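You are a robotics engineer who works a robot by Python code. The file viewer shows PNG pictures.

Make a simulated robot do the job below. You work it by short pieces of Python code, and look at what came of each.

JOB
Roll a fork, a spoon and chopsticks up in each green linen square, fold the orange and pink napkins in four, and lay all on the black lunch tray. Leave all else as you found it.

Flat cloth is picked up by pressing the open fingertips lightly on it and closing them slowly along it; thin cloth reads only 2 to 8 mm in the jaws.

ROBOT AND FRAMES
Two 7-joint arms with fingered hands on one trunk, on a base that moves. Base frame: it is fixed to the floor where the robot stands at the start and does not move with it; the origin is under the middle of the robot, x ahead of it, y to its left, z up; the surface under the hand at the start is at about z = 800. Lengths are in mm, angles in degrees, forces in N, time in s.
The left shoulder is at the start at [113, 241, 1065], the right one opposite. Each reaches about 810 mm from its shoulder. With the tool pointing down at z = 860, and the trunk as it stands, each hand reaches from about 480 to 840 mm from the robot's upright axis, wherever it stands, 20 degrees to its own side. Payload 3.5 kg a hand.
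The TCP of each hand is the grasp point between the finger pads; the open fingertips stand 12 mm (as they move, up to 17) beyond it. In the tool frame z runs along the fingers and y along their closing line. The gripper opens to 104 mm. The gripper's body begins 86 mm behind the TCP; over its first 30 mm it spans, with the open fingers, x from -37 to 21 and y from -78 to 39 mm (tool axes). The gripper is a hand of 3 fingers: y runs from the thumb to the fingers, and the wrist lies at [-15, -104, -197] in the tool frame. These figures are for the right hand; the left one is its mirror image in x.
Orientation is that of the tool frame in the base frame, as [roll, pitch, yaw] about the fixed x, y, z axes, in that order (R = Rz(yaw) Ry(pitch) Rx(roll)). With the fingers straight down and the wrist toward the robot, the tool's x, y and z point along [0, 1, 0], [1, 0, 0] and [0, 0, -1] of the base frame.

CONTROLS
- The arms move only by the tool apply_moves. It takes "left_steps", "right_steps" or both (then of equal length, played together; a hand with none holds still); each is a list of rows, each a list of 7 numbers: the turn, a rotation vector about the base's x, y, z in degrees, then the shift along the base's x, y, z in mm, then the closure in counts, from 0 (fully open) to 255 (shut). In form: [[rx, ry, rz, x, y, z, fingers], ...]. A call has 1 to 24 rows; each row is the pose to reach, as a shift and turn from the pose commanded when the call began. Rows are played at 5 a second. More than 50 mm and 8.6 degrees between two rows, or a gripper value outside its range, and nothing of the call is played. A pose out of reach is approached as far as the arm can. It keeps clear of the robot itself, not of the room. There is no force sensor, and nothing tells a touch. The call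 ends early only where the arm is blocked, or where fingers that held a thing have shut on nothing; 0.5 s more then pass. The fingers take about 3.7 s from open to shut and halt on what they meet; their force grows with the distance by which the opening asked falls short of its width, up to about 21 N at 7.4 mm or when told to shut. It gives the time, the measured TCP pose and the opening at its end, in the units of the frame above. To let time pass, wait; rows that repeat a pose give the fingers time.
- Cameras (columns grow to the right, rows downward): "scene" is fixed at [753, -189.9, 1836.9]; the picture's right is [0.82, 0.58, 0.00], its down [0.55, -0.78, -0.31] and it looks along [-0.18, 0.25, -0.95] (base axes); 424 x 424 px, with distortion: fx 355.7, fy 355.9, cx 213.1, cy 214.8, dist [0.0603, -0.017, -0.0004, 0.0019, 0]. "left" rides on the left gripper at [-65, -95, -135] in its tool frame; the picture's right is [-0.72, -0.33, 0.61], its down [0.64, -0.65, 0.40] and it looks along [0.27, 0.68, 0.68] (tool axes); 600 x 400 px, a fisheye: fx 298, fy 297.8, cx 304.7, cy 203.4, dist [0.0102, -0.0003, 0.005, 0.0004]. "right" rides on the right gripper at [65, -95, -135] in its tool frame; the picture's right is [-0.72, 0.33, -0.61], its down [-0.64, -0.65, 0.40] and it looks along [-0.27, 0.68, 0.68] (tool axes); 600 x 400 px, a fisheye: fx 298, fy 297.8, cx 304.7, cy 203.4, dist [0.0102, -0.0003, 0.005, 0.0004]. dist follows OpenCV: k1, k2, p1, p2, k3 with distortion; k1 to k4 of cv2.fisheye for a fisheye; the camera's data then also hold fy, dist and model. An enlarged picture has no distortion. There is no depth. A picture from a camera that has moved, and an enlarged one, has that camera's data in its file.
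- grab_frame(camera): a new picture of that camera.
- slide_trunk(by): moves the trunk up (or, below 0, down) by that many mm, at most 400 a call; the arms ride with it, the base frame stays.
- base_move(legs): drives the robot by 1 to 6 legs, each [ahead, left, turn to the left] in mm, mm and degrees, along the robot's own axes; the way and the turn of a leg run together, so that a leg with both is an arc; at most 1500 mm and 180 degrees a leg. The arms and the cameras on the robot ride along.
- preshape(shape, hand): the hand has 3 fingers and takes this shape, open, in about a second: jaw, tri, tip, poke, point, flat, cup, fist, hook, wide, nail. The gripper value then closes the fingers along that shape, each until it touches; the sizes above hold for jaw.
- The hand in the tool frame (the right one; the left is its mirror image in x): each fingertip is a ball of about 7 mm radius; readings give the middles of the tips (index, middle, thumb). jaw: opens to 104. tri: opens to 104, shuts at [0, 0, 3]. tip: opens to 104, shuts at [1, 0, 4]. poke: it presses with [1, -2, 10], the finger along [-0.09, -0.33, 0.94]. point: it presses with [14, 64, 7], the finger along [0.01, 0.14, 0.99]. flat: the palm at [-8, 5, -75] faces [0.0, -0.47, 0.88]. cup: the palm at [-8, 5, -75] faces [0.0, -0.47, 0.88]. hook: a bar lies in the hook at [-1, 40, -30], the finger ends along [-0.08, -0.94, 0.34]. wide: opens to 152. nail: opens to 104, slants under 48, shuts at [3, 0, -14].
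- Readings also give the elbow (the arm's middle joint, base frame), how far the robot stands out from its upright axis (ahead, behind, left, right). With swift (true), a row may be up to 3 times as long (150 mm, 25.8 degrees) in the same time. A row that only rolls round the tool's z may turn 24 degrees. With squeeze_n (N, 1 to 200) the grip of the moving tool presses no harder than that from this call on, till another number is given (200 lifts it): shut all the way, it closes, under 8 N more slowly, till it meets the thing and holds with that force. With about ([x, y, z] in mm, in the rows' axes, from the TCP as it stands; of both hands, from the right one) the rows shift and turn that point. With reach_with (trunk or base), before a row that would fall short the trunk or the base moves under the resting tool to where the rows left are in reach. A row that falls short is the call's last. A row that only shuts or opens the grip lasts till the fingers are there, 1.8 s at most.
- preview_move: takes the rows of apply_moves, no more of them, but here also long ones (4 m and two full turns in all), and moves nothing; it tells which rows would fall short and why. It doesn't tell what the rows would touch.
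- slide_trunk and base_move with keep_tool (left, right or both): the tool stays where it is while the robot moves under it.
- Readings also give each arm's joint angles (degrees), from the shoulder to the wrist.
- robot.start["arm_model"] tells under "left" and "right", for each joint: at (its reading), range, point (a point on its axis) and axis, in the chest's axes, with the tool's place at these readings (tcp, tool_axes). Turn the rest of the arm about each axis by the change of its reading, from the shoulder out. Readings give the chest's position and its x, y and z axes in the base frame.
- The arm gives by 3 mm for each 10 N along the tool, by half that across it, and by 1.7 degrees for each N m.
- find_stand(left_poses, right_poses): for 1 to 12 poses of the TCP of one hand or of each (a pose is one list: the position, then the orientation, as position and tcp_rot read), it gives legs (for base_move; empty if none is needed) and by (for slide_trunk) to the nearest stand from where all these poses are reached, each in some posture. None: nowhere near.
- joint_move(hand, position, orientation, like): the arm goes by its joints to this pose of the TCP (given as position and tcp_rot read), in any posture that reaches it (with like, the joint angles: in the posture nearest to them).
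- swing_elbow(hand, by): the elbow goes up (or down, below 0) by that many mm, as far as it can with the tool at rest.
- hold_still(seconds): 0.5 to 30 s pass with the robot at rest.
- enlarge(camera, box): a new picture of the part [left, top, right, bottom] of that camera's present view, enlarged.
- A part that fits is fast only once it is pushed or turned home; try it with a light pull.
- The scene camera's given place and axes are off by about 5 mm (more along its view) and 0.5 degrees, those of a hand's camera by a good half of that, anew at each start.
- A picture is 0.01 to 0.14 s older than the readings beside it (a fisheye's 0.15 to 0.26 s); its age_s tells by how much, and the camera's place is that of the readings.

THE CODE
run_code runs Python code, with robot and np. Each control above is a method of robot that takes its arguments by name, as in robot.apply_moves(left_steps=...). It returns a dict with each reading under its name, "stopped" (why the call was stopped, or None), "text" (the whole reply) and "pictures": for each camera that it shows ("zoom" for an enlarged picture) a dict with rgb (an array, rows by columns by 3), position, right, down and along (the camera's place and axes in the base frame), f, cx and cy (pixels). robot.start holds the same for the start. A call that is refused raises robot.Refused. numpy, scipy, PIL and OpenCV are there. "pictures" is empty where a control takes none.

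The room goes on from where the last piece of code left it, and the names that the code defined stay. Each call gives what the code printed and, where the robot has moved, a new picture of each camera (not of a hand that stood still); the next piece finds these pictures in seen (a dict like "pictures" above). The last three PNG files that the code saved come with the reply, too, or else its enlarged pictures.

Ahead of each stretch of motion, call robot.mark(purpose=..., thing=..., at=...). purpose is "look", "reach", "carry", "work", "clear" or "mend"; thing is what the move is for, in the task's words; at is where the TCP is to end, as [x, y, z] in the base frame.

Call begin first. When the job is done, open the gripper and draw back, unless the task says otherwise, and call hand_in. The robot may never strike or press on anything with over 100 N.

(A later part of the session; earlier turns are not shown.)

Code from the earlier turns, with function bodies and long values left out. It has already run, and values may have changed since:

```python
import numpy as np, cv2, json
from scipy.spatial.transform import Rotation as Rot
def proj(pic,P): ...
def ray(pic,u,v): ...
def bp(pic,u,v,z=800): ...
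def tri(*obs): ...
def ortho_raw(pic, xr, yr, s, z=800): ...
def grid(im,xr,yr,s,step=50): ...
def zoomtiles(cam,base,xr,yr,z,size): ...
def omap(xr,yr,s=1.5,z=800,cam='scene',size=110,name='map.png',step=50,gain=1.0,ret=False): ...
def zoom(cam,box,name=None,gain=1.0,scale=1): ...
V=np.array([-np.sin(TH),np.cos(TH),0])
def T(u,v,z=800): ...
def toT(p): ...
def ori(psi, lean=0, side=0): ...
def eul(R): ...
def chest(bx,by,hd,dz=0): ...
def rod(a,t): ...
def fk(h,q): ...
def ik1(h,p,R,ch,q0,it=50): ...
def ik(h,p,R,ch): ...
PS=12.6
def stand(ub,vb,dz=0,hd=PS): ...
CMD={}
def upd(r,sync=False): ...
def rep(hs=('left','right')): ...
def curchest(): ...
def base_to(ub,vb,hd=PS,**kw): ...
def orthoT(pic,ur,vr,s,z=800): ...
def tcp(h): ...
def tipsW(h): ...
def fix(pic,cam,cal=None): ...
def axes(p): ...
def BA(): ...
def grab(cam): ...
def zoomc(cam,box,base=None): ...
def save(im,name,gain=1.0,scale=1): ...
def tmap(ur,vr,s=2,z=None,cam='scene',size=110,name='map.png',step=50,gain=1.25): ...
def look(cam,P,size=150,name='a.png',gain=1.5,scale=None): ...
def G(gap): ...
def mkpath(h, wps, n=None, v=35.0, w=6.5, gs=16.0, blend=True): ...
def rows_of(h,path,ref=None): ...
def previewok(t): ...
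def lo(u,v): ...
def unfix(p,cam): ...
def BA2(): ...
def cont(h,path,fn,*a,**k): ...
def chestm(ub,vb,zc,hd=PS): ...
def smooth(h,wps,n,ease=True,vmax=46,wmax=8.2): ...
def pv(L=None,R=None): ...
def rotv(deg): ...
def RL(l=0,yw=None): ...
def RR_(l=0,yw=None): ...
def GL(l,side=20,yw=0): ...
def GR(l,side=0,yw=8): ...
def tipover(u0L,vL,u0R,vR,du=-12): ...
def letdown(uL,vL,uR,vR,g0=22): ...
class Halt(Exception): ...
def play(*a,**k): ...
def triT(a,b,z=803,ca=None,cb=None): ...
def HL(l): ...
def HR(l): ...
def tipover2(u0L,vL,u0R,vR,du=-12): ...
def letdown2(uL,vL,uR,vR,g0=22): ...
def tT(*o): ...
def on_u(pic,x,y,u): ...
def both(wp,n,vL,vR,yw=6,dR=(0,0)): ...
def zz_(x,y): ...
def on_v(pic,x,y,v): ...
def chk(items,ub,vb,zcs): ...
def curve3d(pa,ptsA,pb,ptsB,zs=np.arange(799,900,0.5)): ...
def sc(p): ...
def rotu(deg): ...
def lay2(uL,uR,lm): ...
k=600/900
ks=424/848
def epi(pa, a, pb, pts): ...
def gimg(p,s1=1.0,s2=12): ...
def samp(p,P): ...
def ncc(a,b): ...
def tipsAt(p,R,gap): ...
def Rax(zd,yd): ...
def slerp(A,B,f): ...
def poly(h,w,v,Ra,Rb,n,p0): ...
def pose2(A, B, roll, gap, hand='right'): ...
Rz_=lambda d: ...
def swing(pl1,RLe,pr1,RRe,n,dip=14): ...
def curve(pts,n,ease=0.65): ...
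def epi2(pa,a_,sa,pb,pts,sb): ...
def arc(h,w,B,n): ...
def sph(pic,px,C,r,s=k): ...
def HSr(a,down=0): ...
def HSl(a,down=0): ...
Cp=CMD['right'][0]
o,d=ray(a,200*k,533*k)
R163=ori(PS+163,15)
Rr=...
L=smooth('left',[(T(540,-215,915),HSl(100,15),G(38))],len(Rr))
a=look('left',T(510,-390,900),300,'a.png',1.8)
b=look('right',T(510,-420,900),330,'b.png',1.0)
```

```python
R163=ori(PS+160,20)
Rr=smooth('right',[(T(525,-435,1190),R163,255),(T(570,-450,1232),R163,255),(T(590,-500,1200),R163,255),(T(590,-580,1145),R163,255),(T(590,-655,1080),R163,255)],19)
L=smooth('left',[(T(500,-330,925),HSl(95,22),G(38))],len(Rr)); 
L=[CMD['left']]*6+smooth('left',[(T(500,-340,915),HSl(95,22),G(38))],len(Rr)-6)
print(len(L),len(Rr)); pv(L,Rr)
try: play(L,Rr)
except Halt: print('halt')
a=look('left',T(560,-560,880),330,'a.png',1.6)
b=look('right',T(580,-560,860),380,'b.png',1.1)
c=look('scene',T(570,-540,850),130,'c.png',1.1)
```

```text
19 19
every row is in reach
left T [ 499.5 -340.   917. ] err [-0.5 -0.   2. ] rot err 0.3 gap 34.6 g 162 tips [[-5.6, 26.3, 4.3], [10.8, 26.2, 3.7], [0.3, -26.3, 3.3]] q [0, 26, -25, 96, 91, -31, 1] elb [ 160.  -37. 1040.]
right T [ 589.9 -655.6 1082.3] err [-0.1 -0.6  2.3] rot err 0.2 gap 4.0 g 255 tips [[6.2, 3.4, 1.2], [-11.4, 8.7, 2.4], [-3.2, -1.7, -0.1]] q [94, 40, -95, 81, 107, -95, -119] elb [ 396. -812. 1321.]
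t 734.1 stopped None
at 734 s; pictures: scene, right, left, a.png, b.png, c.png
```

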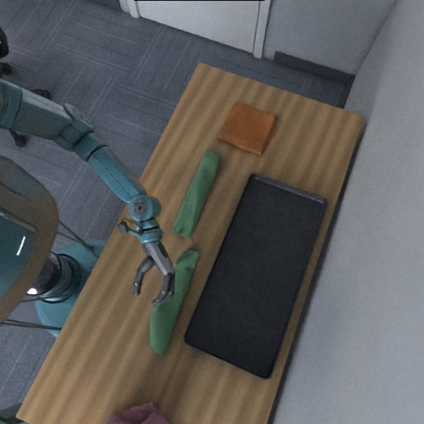

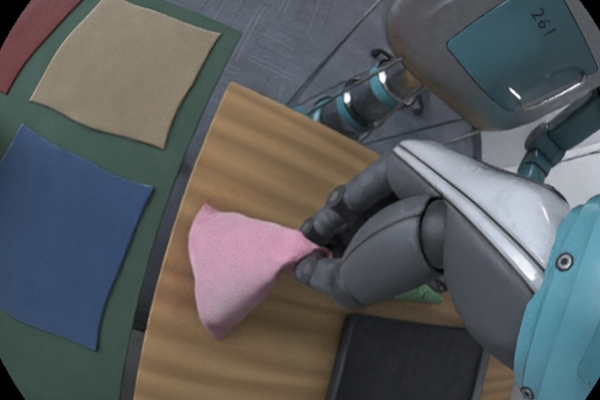

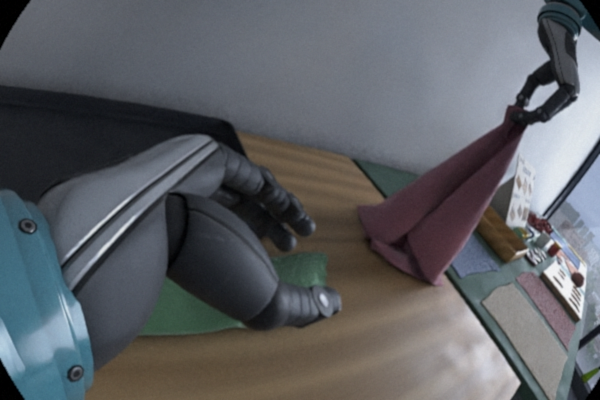

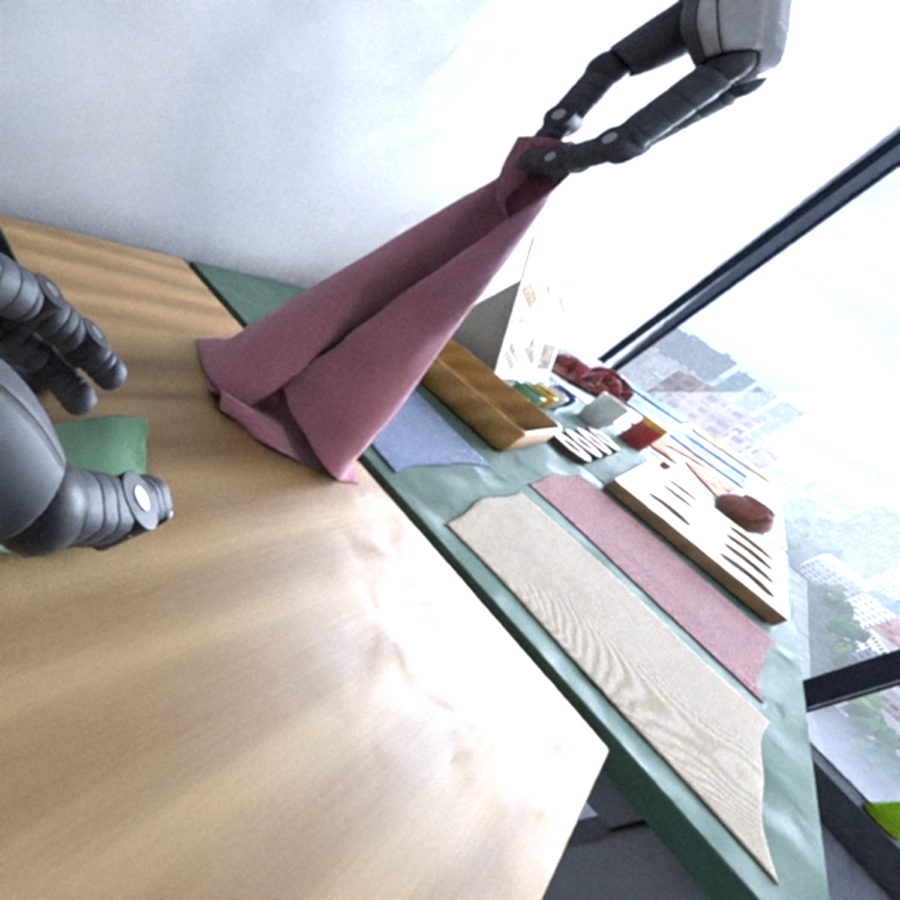

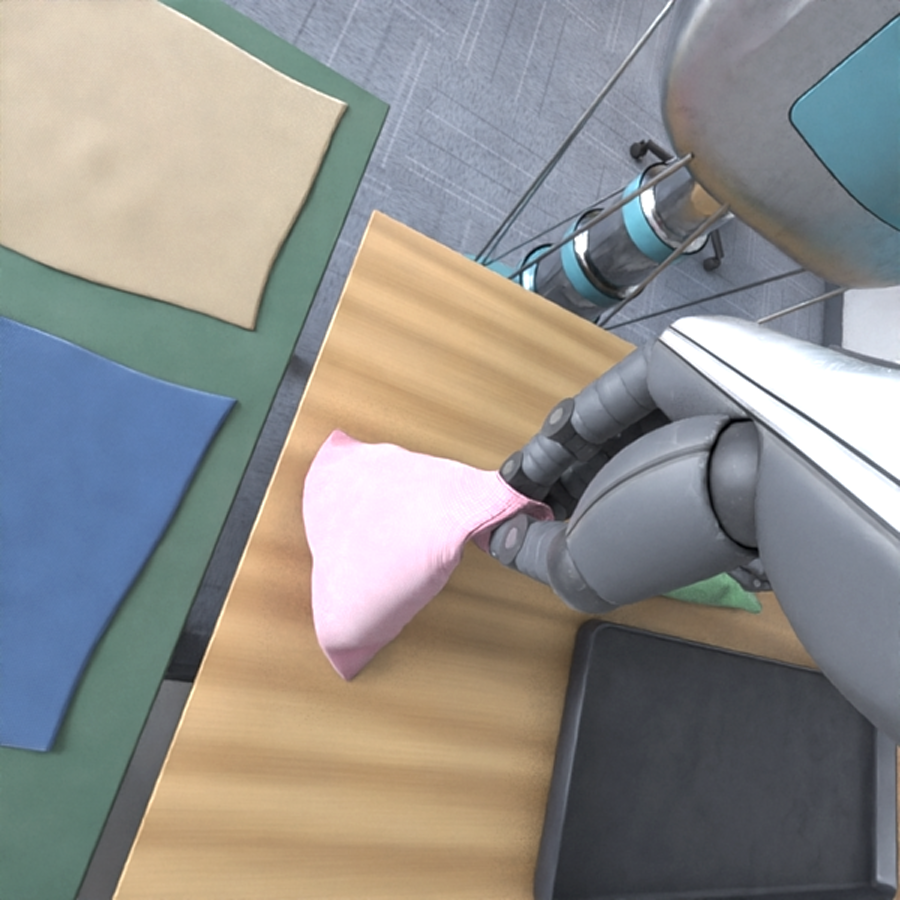

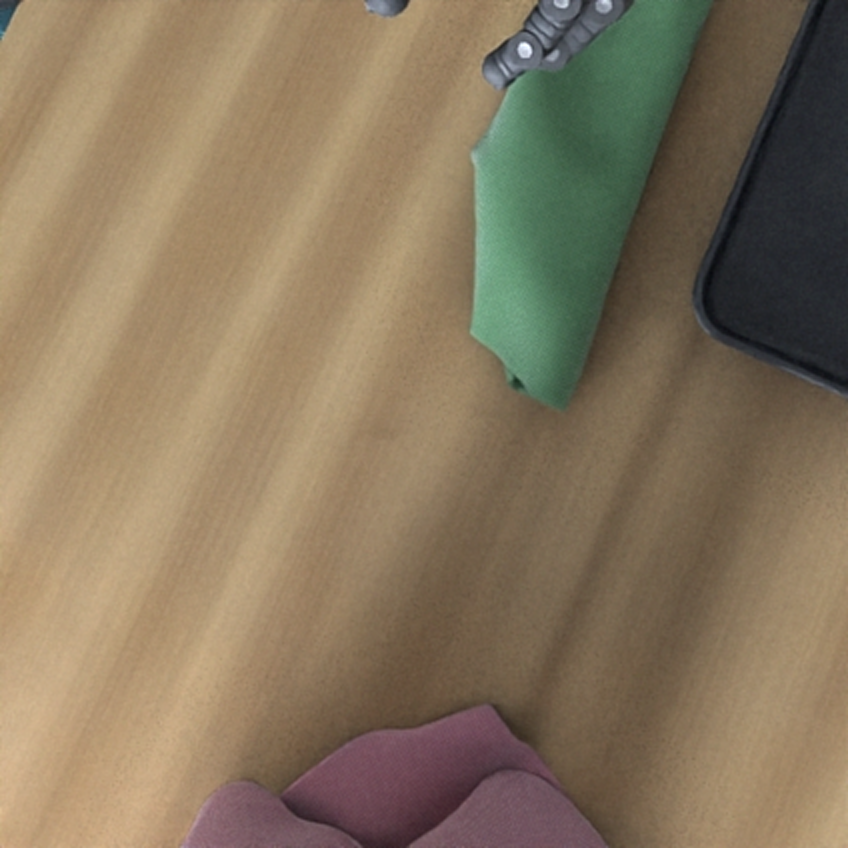

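```python
a=look('left',T(580,-630,860),120,'a.png',2.0)
c=look('scene',T(585,-610,840),60,'c.png',1.5)
```

```text
at 734 s; pictures: a.png, c.png
```

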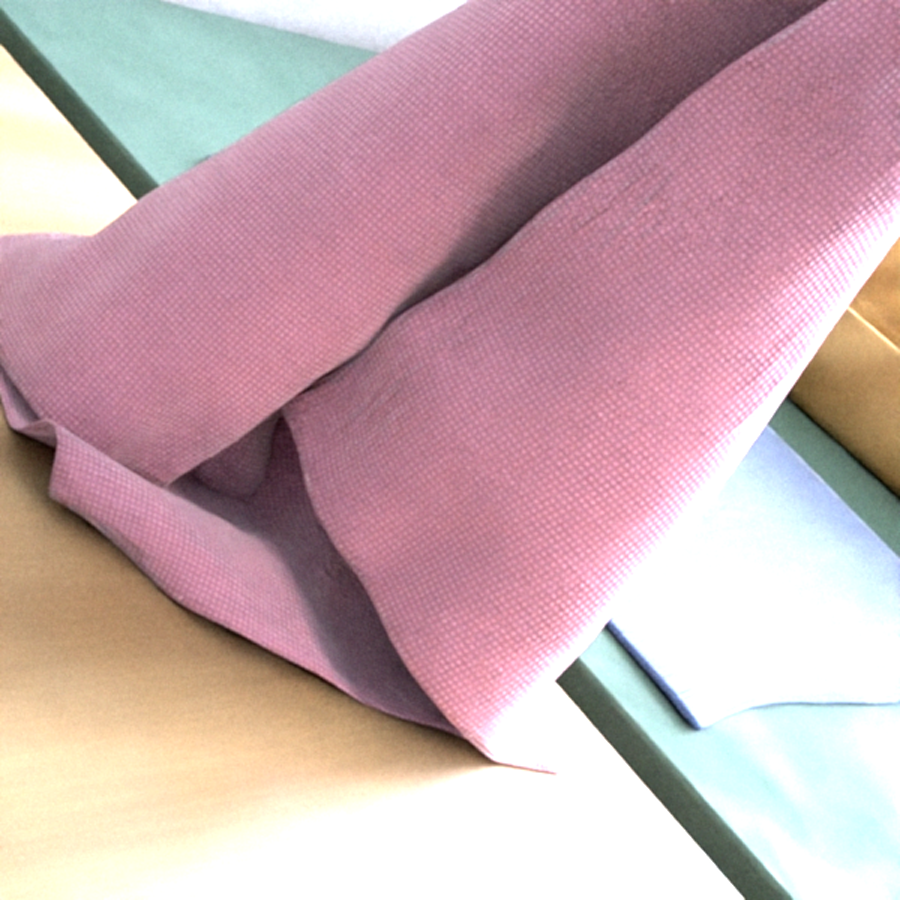

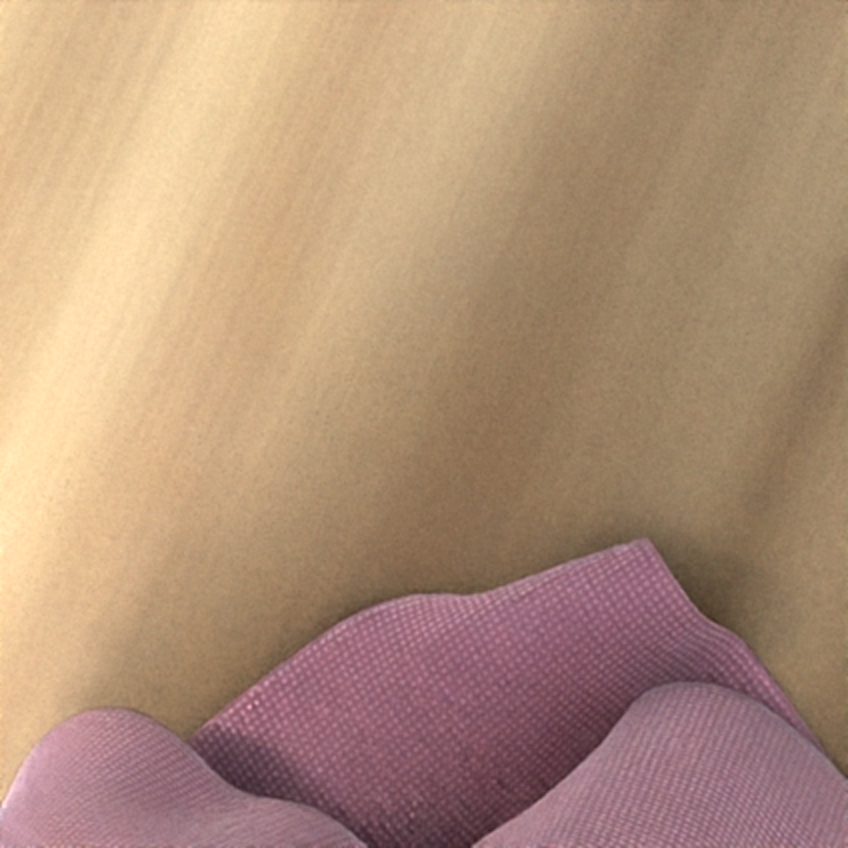

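```python
def PU(a,e,roll=0):
    h=np.array([np.cos(np.radians(a)),-np.sin(np.radians(a)),0]); up=np.array([0,0,1.]); e_=np.radians(e)
    R=Rax(h*np.cos(e_)+up*np.sin(e_),h*np.sin(e_)-up*np.cos(e_))
    return Rot.from_rotvec(np.radians(roll)*R[:,2]).as_matrix()@R
for a_ in (30,50,73,90):
  for e_ in (25,45):
    print(a_,e_,end=' '); chk([('left',T(u_,v_,z_),PU(a_,e_)) for u_,v_,z_ in ((520,-400,1050),(560,-400,1050),(600,-400,1050),(560,-480,1050),(560,-400,1120),(600,-340,1120))],109,-400,[1318])
print(np.round(toT(PU(73,45)@np.array([15,-104,-197]))),np.round(toT(PU(73,45)@np.array([-65,-95,-135]))))
print({k_:v_ for k_,v_ in robot.start['arm_model']['left'].items() if k_!='tool_axes'} if isinstance(robot.start['arm_model']['left'],dict) else robot.start['arm_model']['left'])
```

```text
30 25 1318 l:e0/m24j4 l:e0/m30j4 l:e0/m36j4 l:e0/m39j2 l:e0/m19j4 l:e0/m21j4
30 45 1318 l:e0/m41j4 l:e0/m47j4 l:e0/m47j2 l:e0/m35j2 l:e0/m33j4 l:e0/m35j4
50 25 1318 l:e0/m26j4 l:e0/m33j4 l:e0/m40j4 l:e0/m39j4 l:e0/m22j4 l:e0/m28j4
50 45 1318 l:e0/m43j4 l:e0/m50j4 l:e0/m53j2 l:e0/m43j2 l:e0/m35j4 l:e0/m41j4
73 25 1318 l:e0/m38j4 l:e0/m46j4 l:e0/m56j4 l:e0/m50j4 l:e0/m36j4 l:e0/m45j4
73 45 1318 l:e0/m36j3 l:e0/m34j3 l:e0/m33j3 l:e0/m37j3 l:e0/m37j3 l:e0/m43j2
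90 25 1318 l:e0/m46j2 l:e0/m42j2 l:e0/m38j2 l:e0/m35j2 l:e0/m47j2 l:e0/m40j6
90 45 1318 l:e0/m40j2 l:e0/m37j2 l:e0/m34j2 l:e0/m29j2 l:e0/m42j2 l:e0/m42j6
[-77. 199. -66.] [ 15. 175. -28.]
{'at': [1.84, 64.84, 55.16, 136.18, 80.46, -102.72, 24.84], 'range': [[-66.0, 170.0], [-23.0, 147.0], [-147.0, 147.0], [2.0, 144.0], [-164.0, 164.0], [-115.0, 115.0], [-172.0, 172.0]], 'point': [[20.0, 173.5, 0.0], [20.0, 240.5, 0.0], [21.2, 322.4, -38.5], [39.8, 523.5, -106.3], [84.3, 512.1, -24.8], [154.2, 434.2, 133.0], [197.6, 434.2, 99.2]], 'axis': [[0.0, -1.0, 0.0], [0.9995, 0.0, 0.032], [-0.0136, -0.9051, 0.425], [0.8368, -0.2429, -0.4906], [-0.3691, 0.4114, -0.8334], [-0.26, -0.9066, -0.3324], [-0.7891, 0.0011, 0.6143]], 'slides': [False, False, False, False, False, False, False], 'tcp': [306.4, 419.0, -30.2]}
at 734 s; pictures: none, as the robot has not moved
```

```python
R155=ori(PS+158,18)
Rr=smooth('right',[(T(588,-640,1170),R155,255),(T(575,-560,1255),R155,255),(T(555,-460,1278),R155,255)],17)
L=smooth('left',[(T(510,-320,985),PU(78,32),G(40))],len(Rr))
print(len(L),len(Rr)); n=max(len(L),len(Rr)); L+=[L[-1]]*(n-len(L)); Rr+=[Rr[-1]]*(n-len(Rr)); pv(L,Rr)
try: play(L,Rr)
except Halt: print('halt')
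robot.hold_still(seconds=0.6)
a=look('left',T(545,-440,1030),250,'a.png',1.9)
c=look('scene',T(550,-440,1030),90,'c.png',1.3)
```

```text
17 17
every row is in reach
left T [ 509.8 -319.9  986.7] err [-0.2  0.1  1.7] rot err 0.1 gap 37.4 g 157 tips [[-6.2, 27.2, 3.5], [10.7, 26.4, 4.7], [0.3, -26.3, 3.3]] q [8, 31, -28, 87, 123, -55, 78] elb [ 197.  -15. 1055.]
right T [ 555.  -459.1 1279.9] err [0.  0.9 1.9] rot err 0.2 gap 4.0 g 255 tips [[6.2, 3.4, 1.2], [-11.4, 8.7, 2.4], [-2.5, -2.7, -1.1]] q [115, 11, -89, 66, 127, -106, -96] elb [ 427. -671. 1428.]
t 738.2 stopped None
at 742 s; pictures: scene, right, left, a.png, c.png
```

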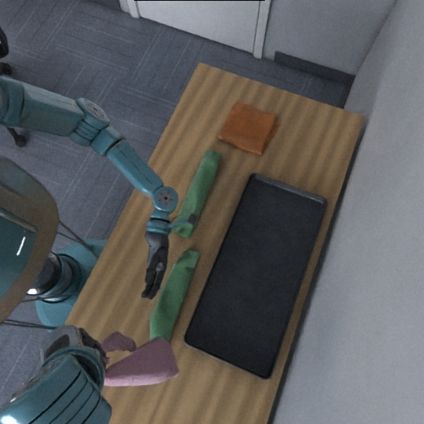

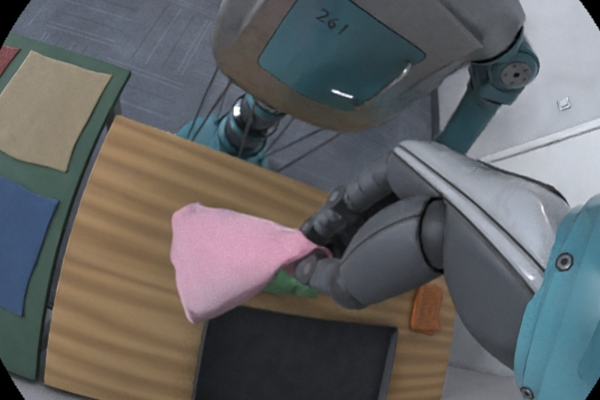

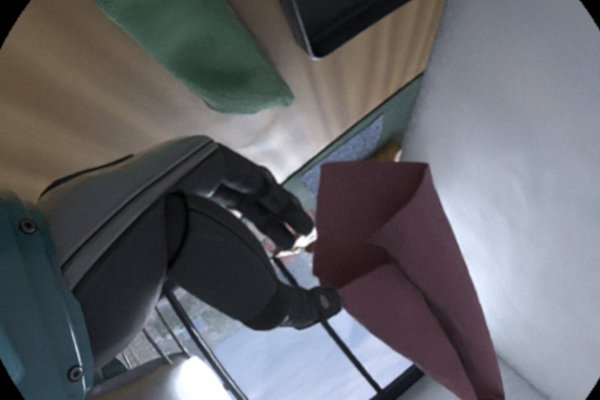

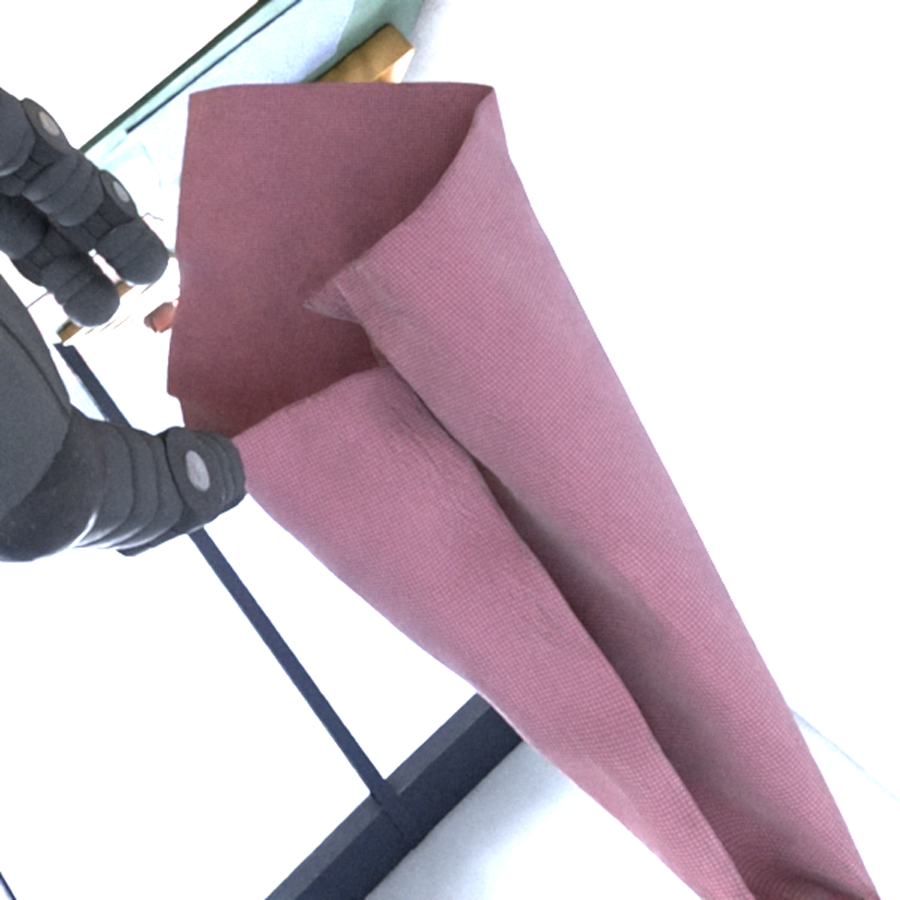

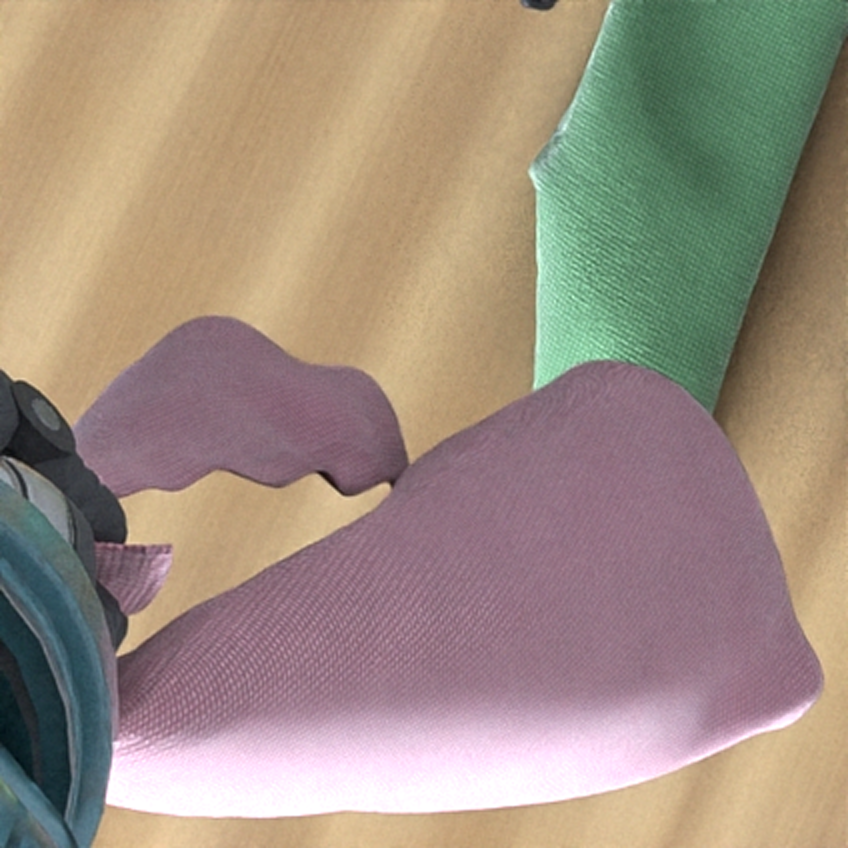

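```python
ew=[(408,470),(400,430),(380,385),(350,368),(315,366),(280,345),(240,321),(205,317),(160,342),(110,380),(78,425)]
for p in [(388,366),(360,373),(330,386),(290,405),(260,422),(235,438)]: print('hem',p,epi2(a,p,k,c,ew,ks))
es=[(408,470),(392,484),(345,495),(320,472),(275,487),(225,471),(170,490),(120,495)]
for p in [(410,385),(440,425),(475,462),(520,535),(600,640)]: print('side',p,epi2(a,p,k,c,es,ks))
eb=[(610,362),(535,390),(450,440),(410,465),(380,505)]
for p in [(305,303),(335,277),(400,222),(450,170)]: print('B2',p,epi2(a,p,k,c,eb,ks))
a2=look('left',T(550,-445,1035),80,'a.png',2.4)
```

```text
hem (388, 366) (array([ 552.8, -448.9, 1035.2]), 2.2, array([408., 470.]))
hem (360, 373) (array([ 545.3, -444. , 1030.3]), 0.0, array([402., 438.]))
hem (330, 386) (array([ 534.2, -435.9, 1026.7]), 0.0, array([378., 384.]))
hem (290, 405) (array([ 518.5, -438.3, 1023.8]), 0.0, array([315., 366.]))
hem (260, 422) (array([ 506.5, -437.3, 1022. ]), 0.1, array([273., 341.]))
hem (235, 438) (array([ 495.8, -436.8, 1021.1]), 0.1, array([234., 320.]))
side (410, 385) (array([ 554.5, -447.7, 1044.8]), 2.2, array([408., 470.]))
side (440, 425) (array([ 555.5, -445.9, 1060.9]), 0.3, array([408., 470.]))
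side (475, 462) (array([ 557. , -446. , 1077.3]), 0.0, array([399., 478.]))
side (520, 535) (array([ 553.2, -449.9, 1105.5]), 0.0, array([345., 495.]))
side (600, 640) (array([ 551.5, -445.2, 1143.1]), 0.0, array([303., 478.]))
B2 (305, 303) (array([ 545.8, -449.6,  998.9]), 0.0, array([422., 458.]))
B2 (335, 277) (array([ 559.8, -431. ,  998.2]), 0.2, array([510., 405.]))
B2 (400, 222) (array([ 582. , -412.4,  997.8]), 4.3, array([610., 362.]))
B2 (450, 170) (array([ 592.8, -409.3,  996.4]), 15.6, array([610., 362.]))
at 742 s; pictures: a.png
```

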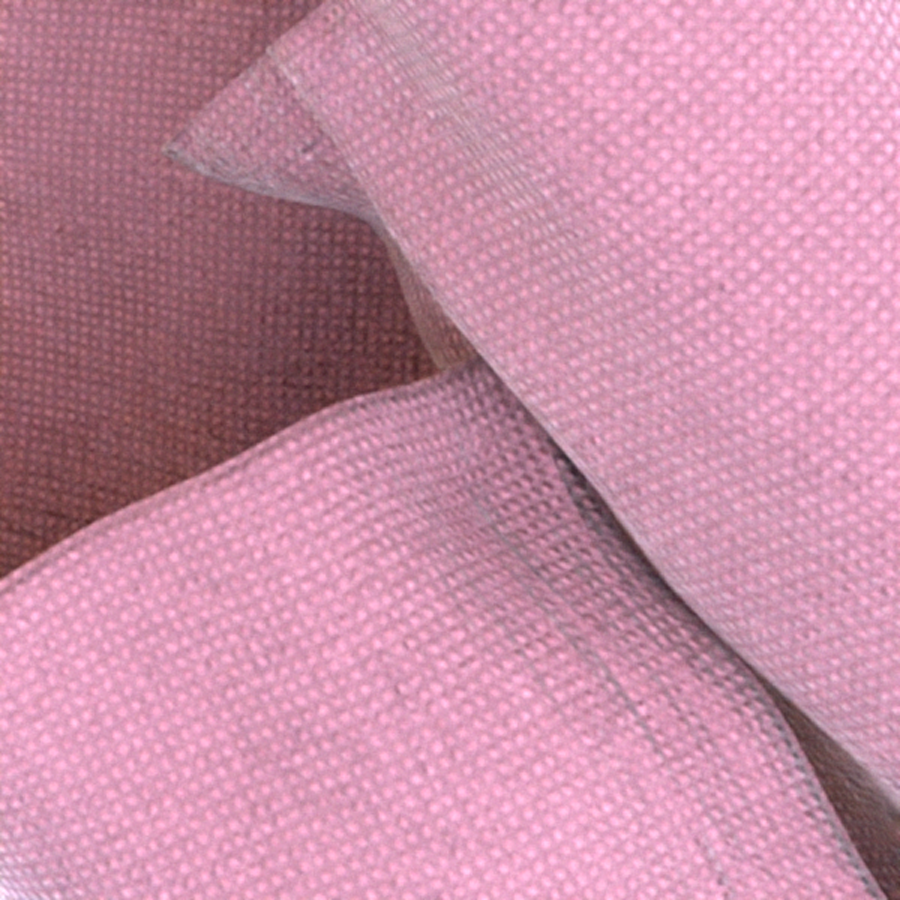

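```python
Rp=PU(90,40)
L=smooth('left',[(T(526,-395,1008),Rp,G(40)),(T(530,-438,1016),Rp,G(40)),(T(530,-438,1042),Rp,G(36))],11)
L=cont('left',L,mkpath,[(T(530,-436.5,1043),None,255,7)])
robot.mark(purpose='mend',thing='pink napkin',at=[float(x) for x in L[-1][0]])
pv(L,None)
try: play(L,None,squeeze_n=18)
except Halt: print('halt')
a=look('left',T(535,-440,1045),170,'a.png',2.2)
c=look('scene',T(545,-440,1040),70,'c.png',1.3)
```

```text
every row is in reach
left T [ 529.9 -436.7 1044.1] err [-0.1 -0.2  1.1] rot err 0.0 gap 5.4 g 255 tips [[-7.5, 7.2, 3.9], [9.7, 7.5, 2.0], [-0.1, -2.9, 0.1]] q [23, 16, -36, 77, 120, -61, 83] elb [ 270.  -92. 1048.]
t 747.5 stopped None
at 749 s; pictures: scene, left, a.png, c.png
```

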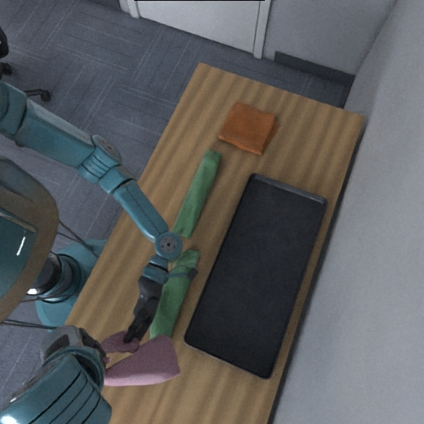

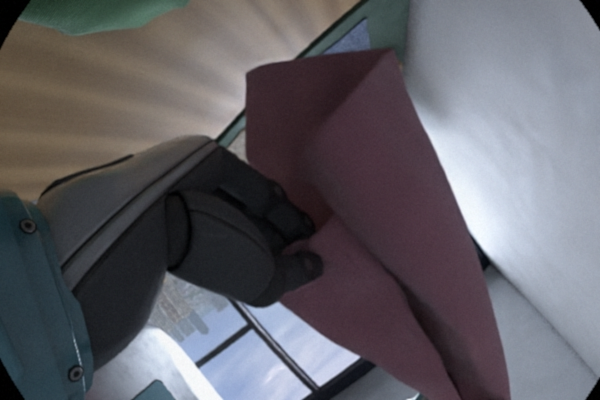

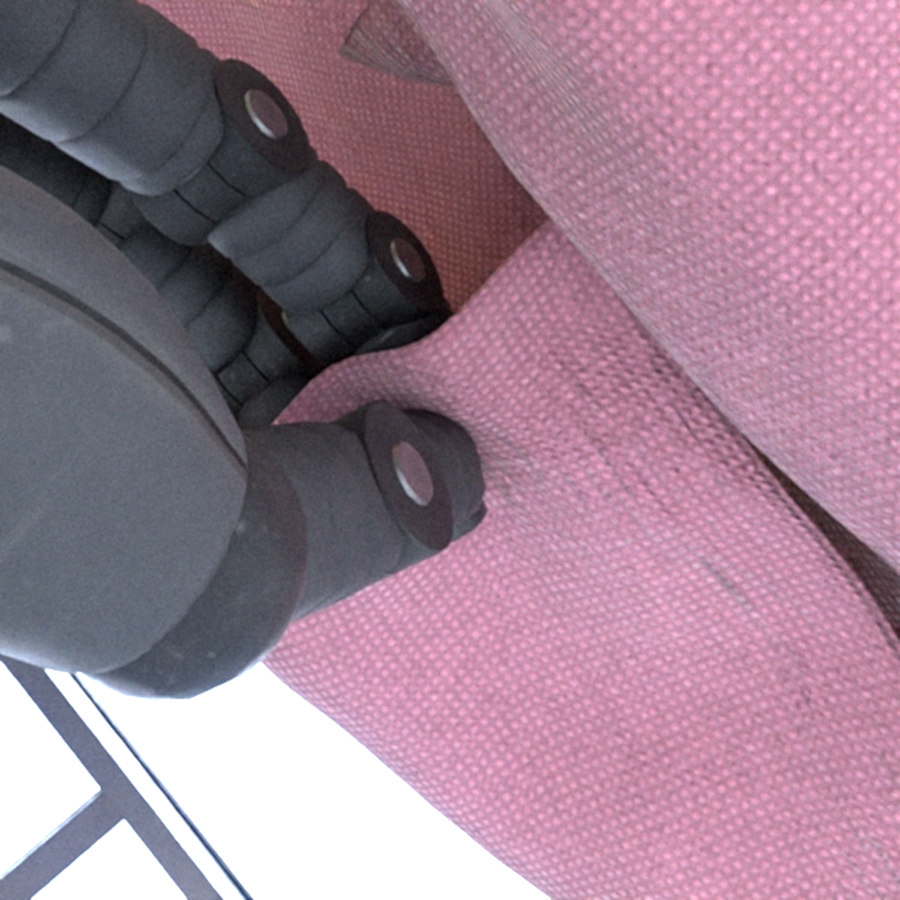

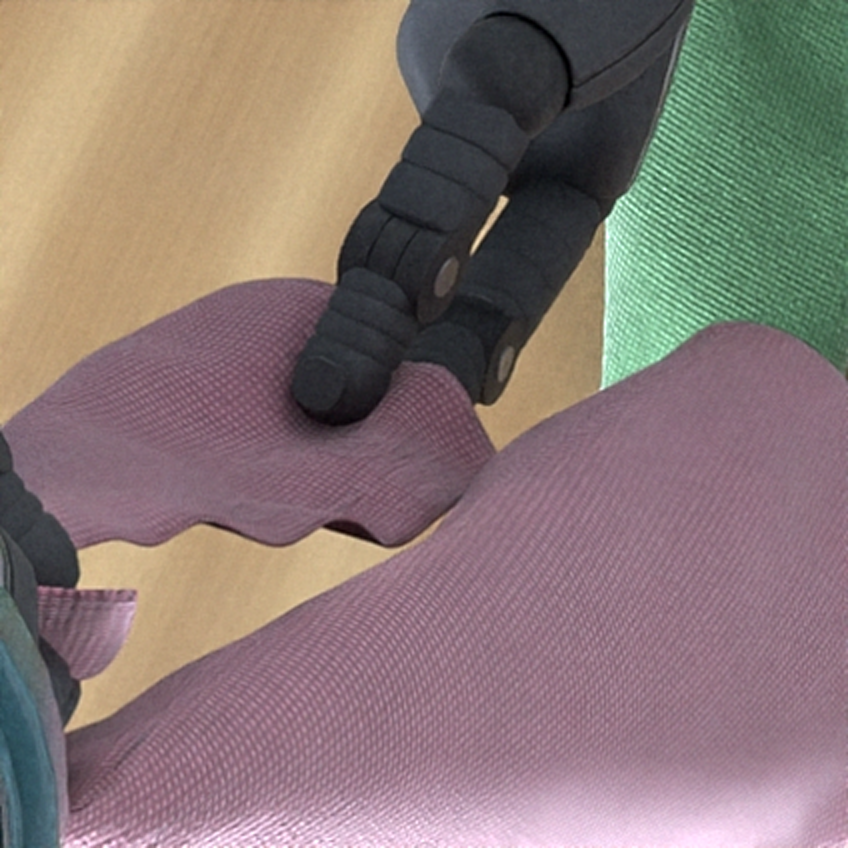

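```python
RL0=CMD['left'][1]; RL1=HSl(90,35)
Rr=smooth('right',[(T(580,-490,1255),ori(PS+112,8),255),(T(605,-505,1210),ori(PS+62,-2),255),(T(620,-505,1170),RR_(-10,12),255)],21,ease=False)
L=smooth('left',[(T(555,-360,1075),slerp(RL0,RL1,0.33),255),(T(595,-285,1125),slerp(RL0,RL1,0.66),255),(T(620,-247,1160),RL1,255)],len(Rr),ease=False)
print(len(L),len(Rr),[round(float(np.linalg.norm(l[0]-r_[0]))) for l,r_ in zip(L,Rr)]); pv(L,Rr)
robot.mark(purpose='mend',thing='pink napkin',at=[float(x) for x in L[-1][0]])
try: play(L,Rr)
except Halt: print('halt')
save(grab('left')['rgb'],'l.png',1.6,1.5); save(grab('right')['rgb'],'r.png',1.4,1.5)
c=look('scene',T(620,-375,1080),200,'c.png',1.2)
```

```text
21 21 [234, 231, 228, 226, 225, 224, 223, 223, 223, 225, 227, 230, 234, 236, 239, 242, 246, 249, 253, 256, 258]
every row is in reach
left T [ 619.3 -246.6 1161.3] err [-0.7  0.4  1.3] rot err 0.1 gap 3.6 g 255 tips [[-7.2, 5.0, 2.3], [11.5, 6.4, 2.3], [-0.1, -2.9, 0.1]] q [40, 50, -30, 110, 75, -50, 56] elb [ 292.   64. 1169.]
right T [ 620.2 -504.3 1171.3] err [0.2 0.7 1.3] rot err 0.2 gap 2.9 g 255 tips [[5.6, 5.7, 2.7], [-10.7, 7.1, 2.9], [-1.5, -3.1, 1.0]] q [124, 33, -120, 116, 57, -56, 85] elb [ 383. -785. 1439.]
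t 753.4 stopped None
at 755 s; pictures: scene, right, left, l.png, r.png, c.png
```

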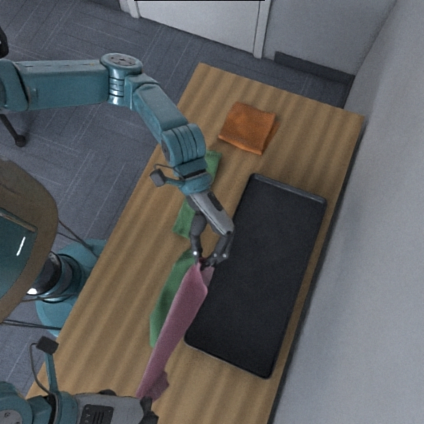

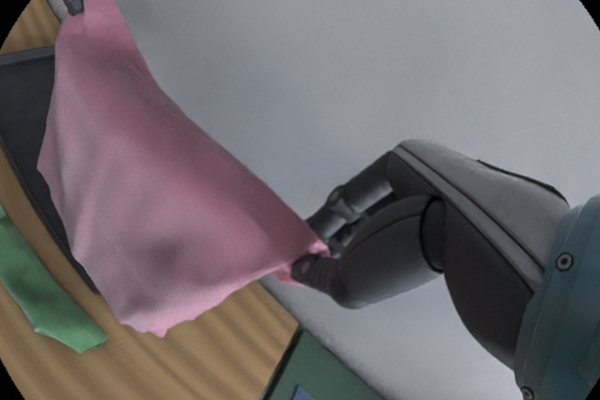

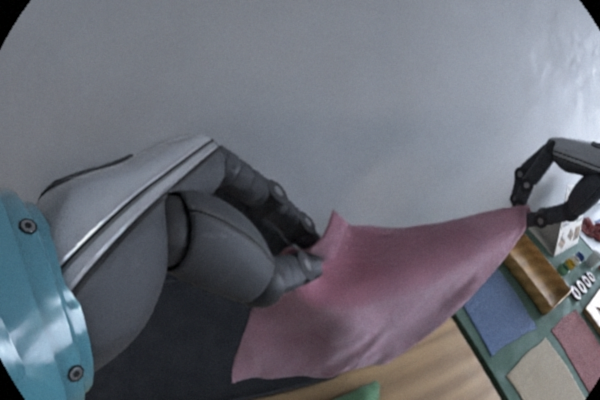

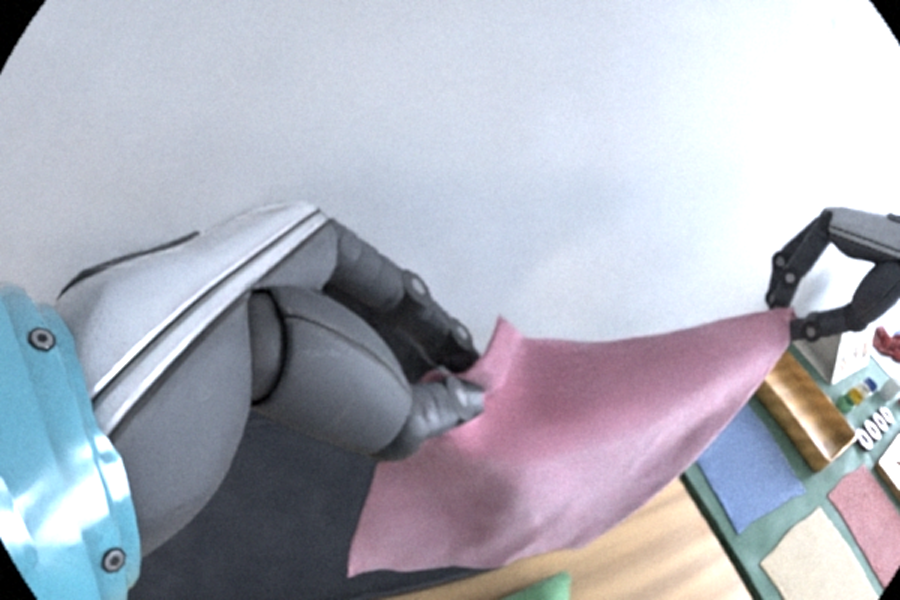

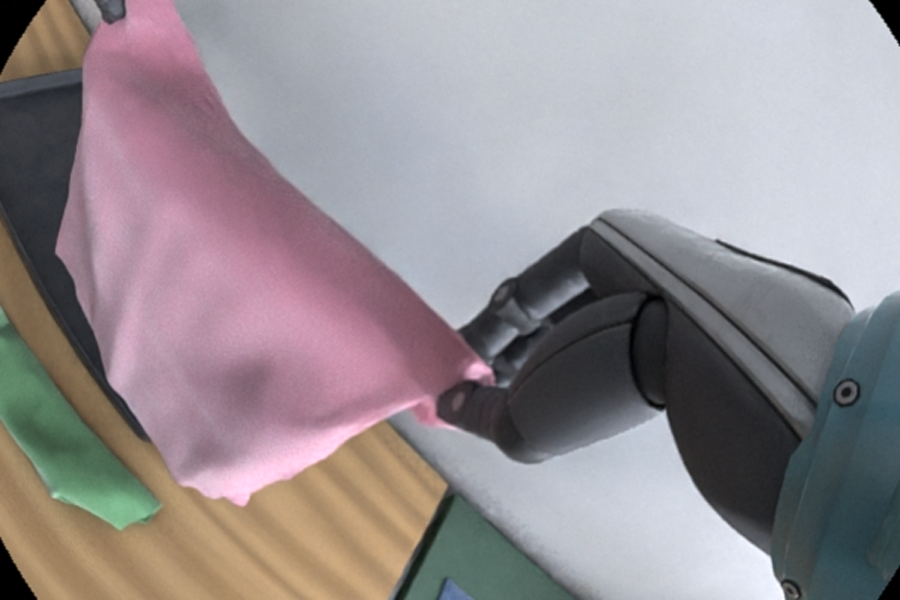

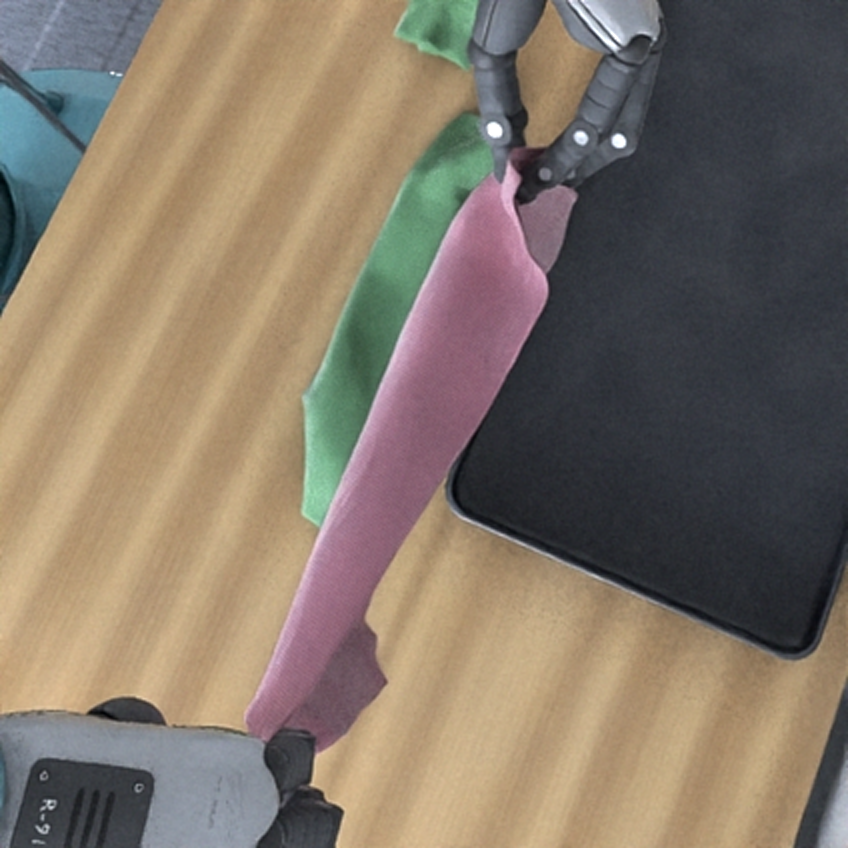

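```python
lf=grab('left'); rf=grab('right')
print('A2',tT((lf,349/1.5,576/1.5),(rf,55/1.5,250/1.5)))
print('B2',tT((rf,244/1.5,506/1.5),(c,386*ks,683*ks)))
print('A1',tT((lf,500/1.5,317/1.5),(c,545*ks,275*ks)))
a=look('left',T(622,-265,1165),170,'a.png',1.8)
b=look('right',T(620,-505,1165),150,'b.png',1.4)
c2=look('left',T(620,-500,1150),110,'c.png',1.6)
```

```text
A2 (array([ 628.2, -215.8,  896.2]), [2.9, 2.9])
B2 (array([ 634.2, -512.7,  875. ]), [1.1, 1.1])
A1 (array([ 652.3, -282.1, 1165.1]), [5.4, 5.4])
at 755 s; pictures: a.png, b.png, c.png
```

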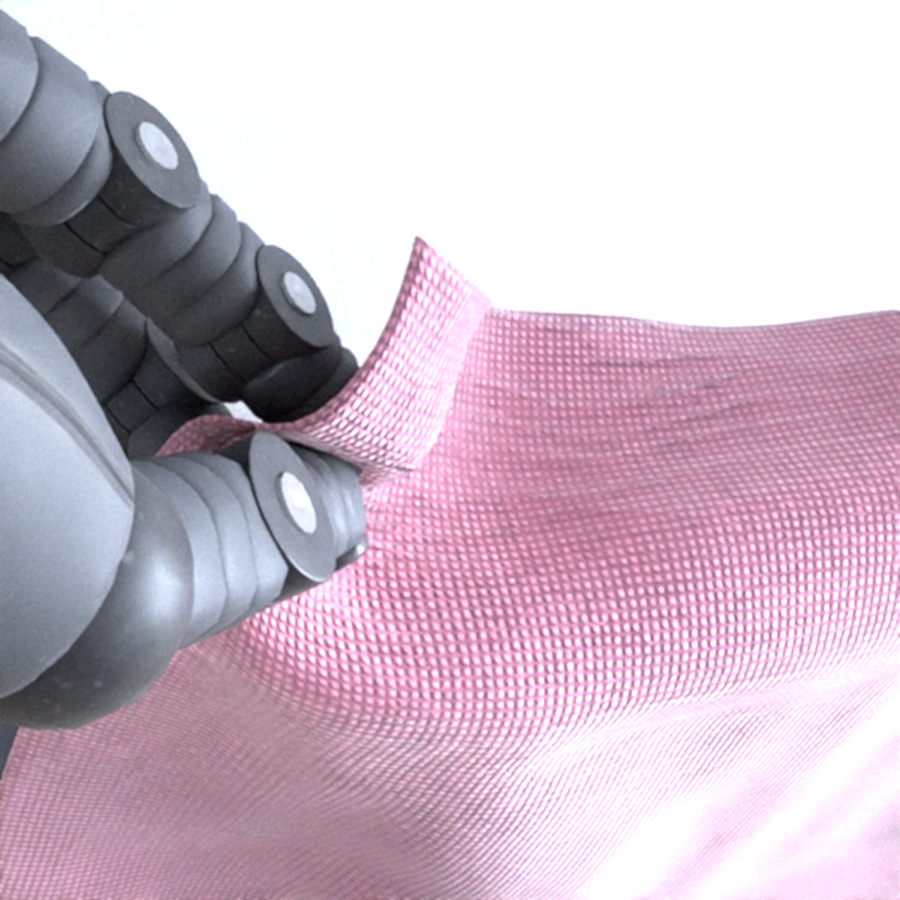

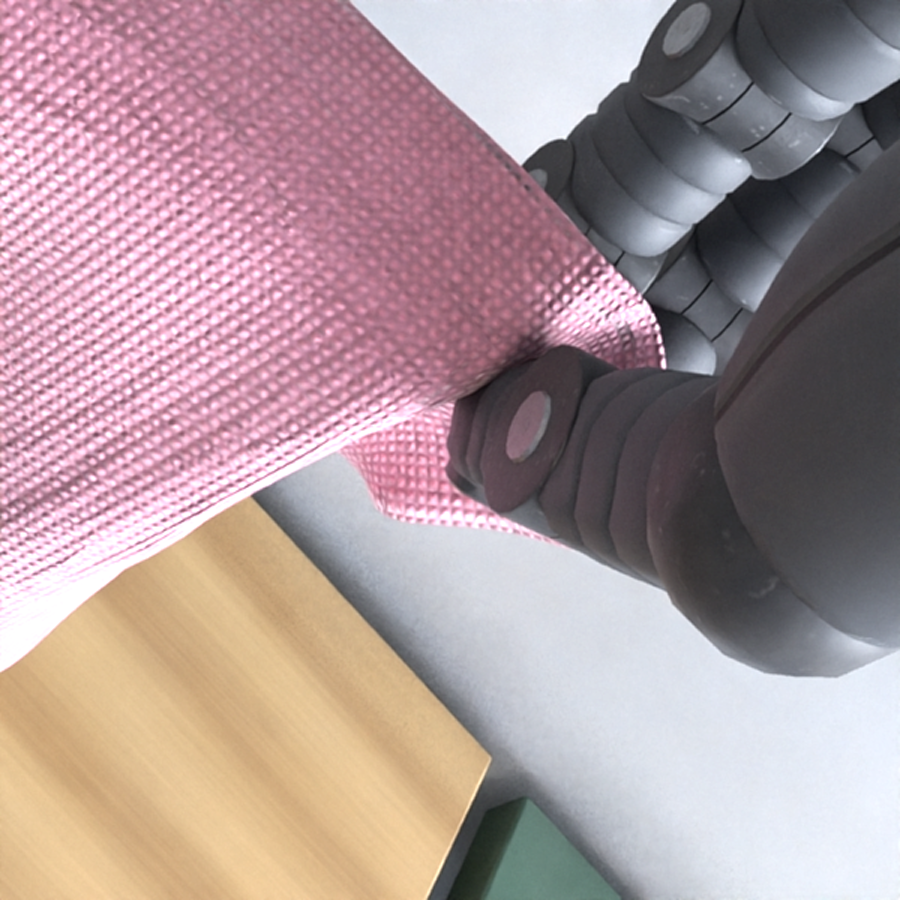

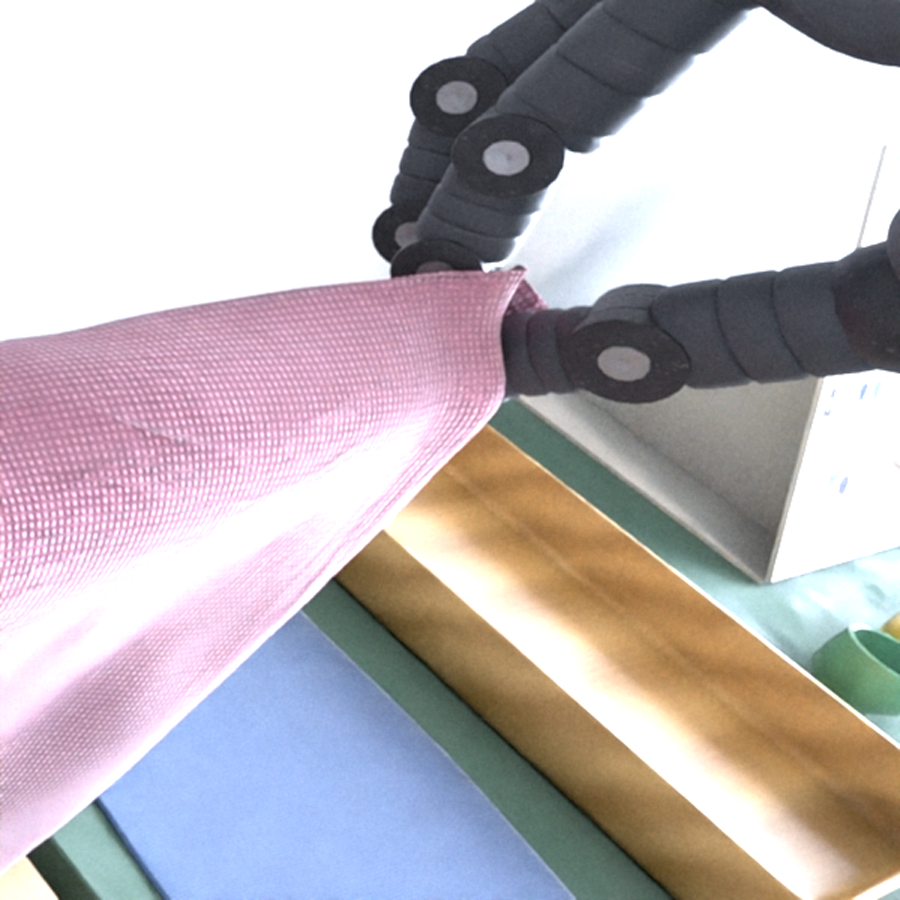

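```python
it=[('right',T(800,-359,1125),RR_(-15,8)),('right',T(635,-359,945),RR_(-8,8)),('right',T(765,-359,830),RR_(10,8)),('left',T(800,-92,1097),HSl(90,35)),('left',T(635,-92,917),HSl(90,35)),('left',T(738,-92,832),rotv(15)@HSl(90,35)),('left',T(738,-92,832),rotv(10)@HSl(75,40))]
for vb in (-230,-270):
    print(vb); chk(it,112,vb,[1318,1250,1200,1160])
```

```text
-230
1318 r:e0/m44j2 r:e0/m44j4 r:e44/m17j4 l:e0/m36j4 l:e0/m57j2 l:e61/m23j4 l:e4/m9j4
1250 r:e0/m48j2 r:e0/m31j4 r:e0/m27j4 l:e0/m49j2 l:e0/m49j4 l:e0/m23j4 l:e0/m51j2
1200 r:e0/m45j6 r:e0/m24j4 r:e0/m38j2 l:e0/m52j2 l:e0/m38j4 l:e0/m48j2 l:e0/m57j2
1160 r:e0/m42j6 r:e0/m20j4 r:e0/m43j2 l:e0/m55j2 l:e0/m31j4 l:e0/m54j2 l:e0/m57j4
-270
1318 r:e0/m39j2 r:e0/m47j4 r:e49/m10j4 l:e0/m30j4 l:e0/m56j2 l:e62/m7j4 l:e7/m12j4
1250 r:e0/m42j2 r:e0/m34j4 r:e0/m10j4 l:e0/m51j2 l:e0/m52j4 l:e2/m9j4 l:e0/m54j2
1200 r:e0/m44j6 r:e0/m27j4 r:e0/m32j2 l:e0/m55j6 l:e0/m41j4 l:e0/m49j2 l:e0/m61j2
1160 r:e0/m41j6 r:e0/m23j4 r:e0/m38j2 l:e0/m52j6 l:e0/m33j4 l:e0/m56j2 l:e0/m58j4
at 755 s; pictures: none, as the robot has not moved
```

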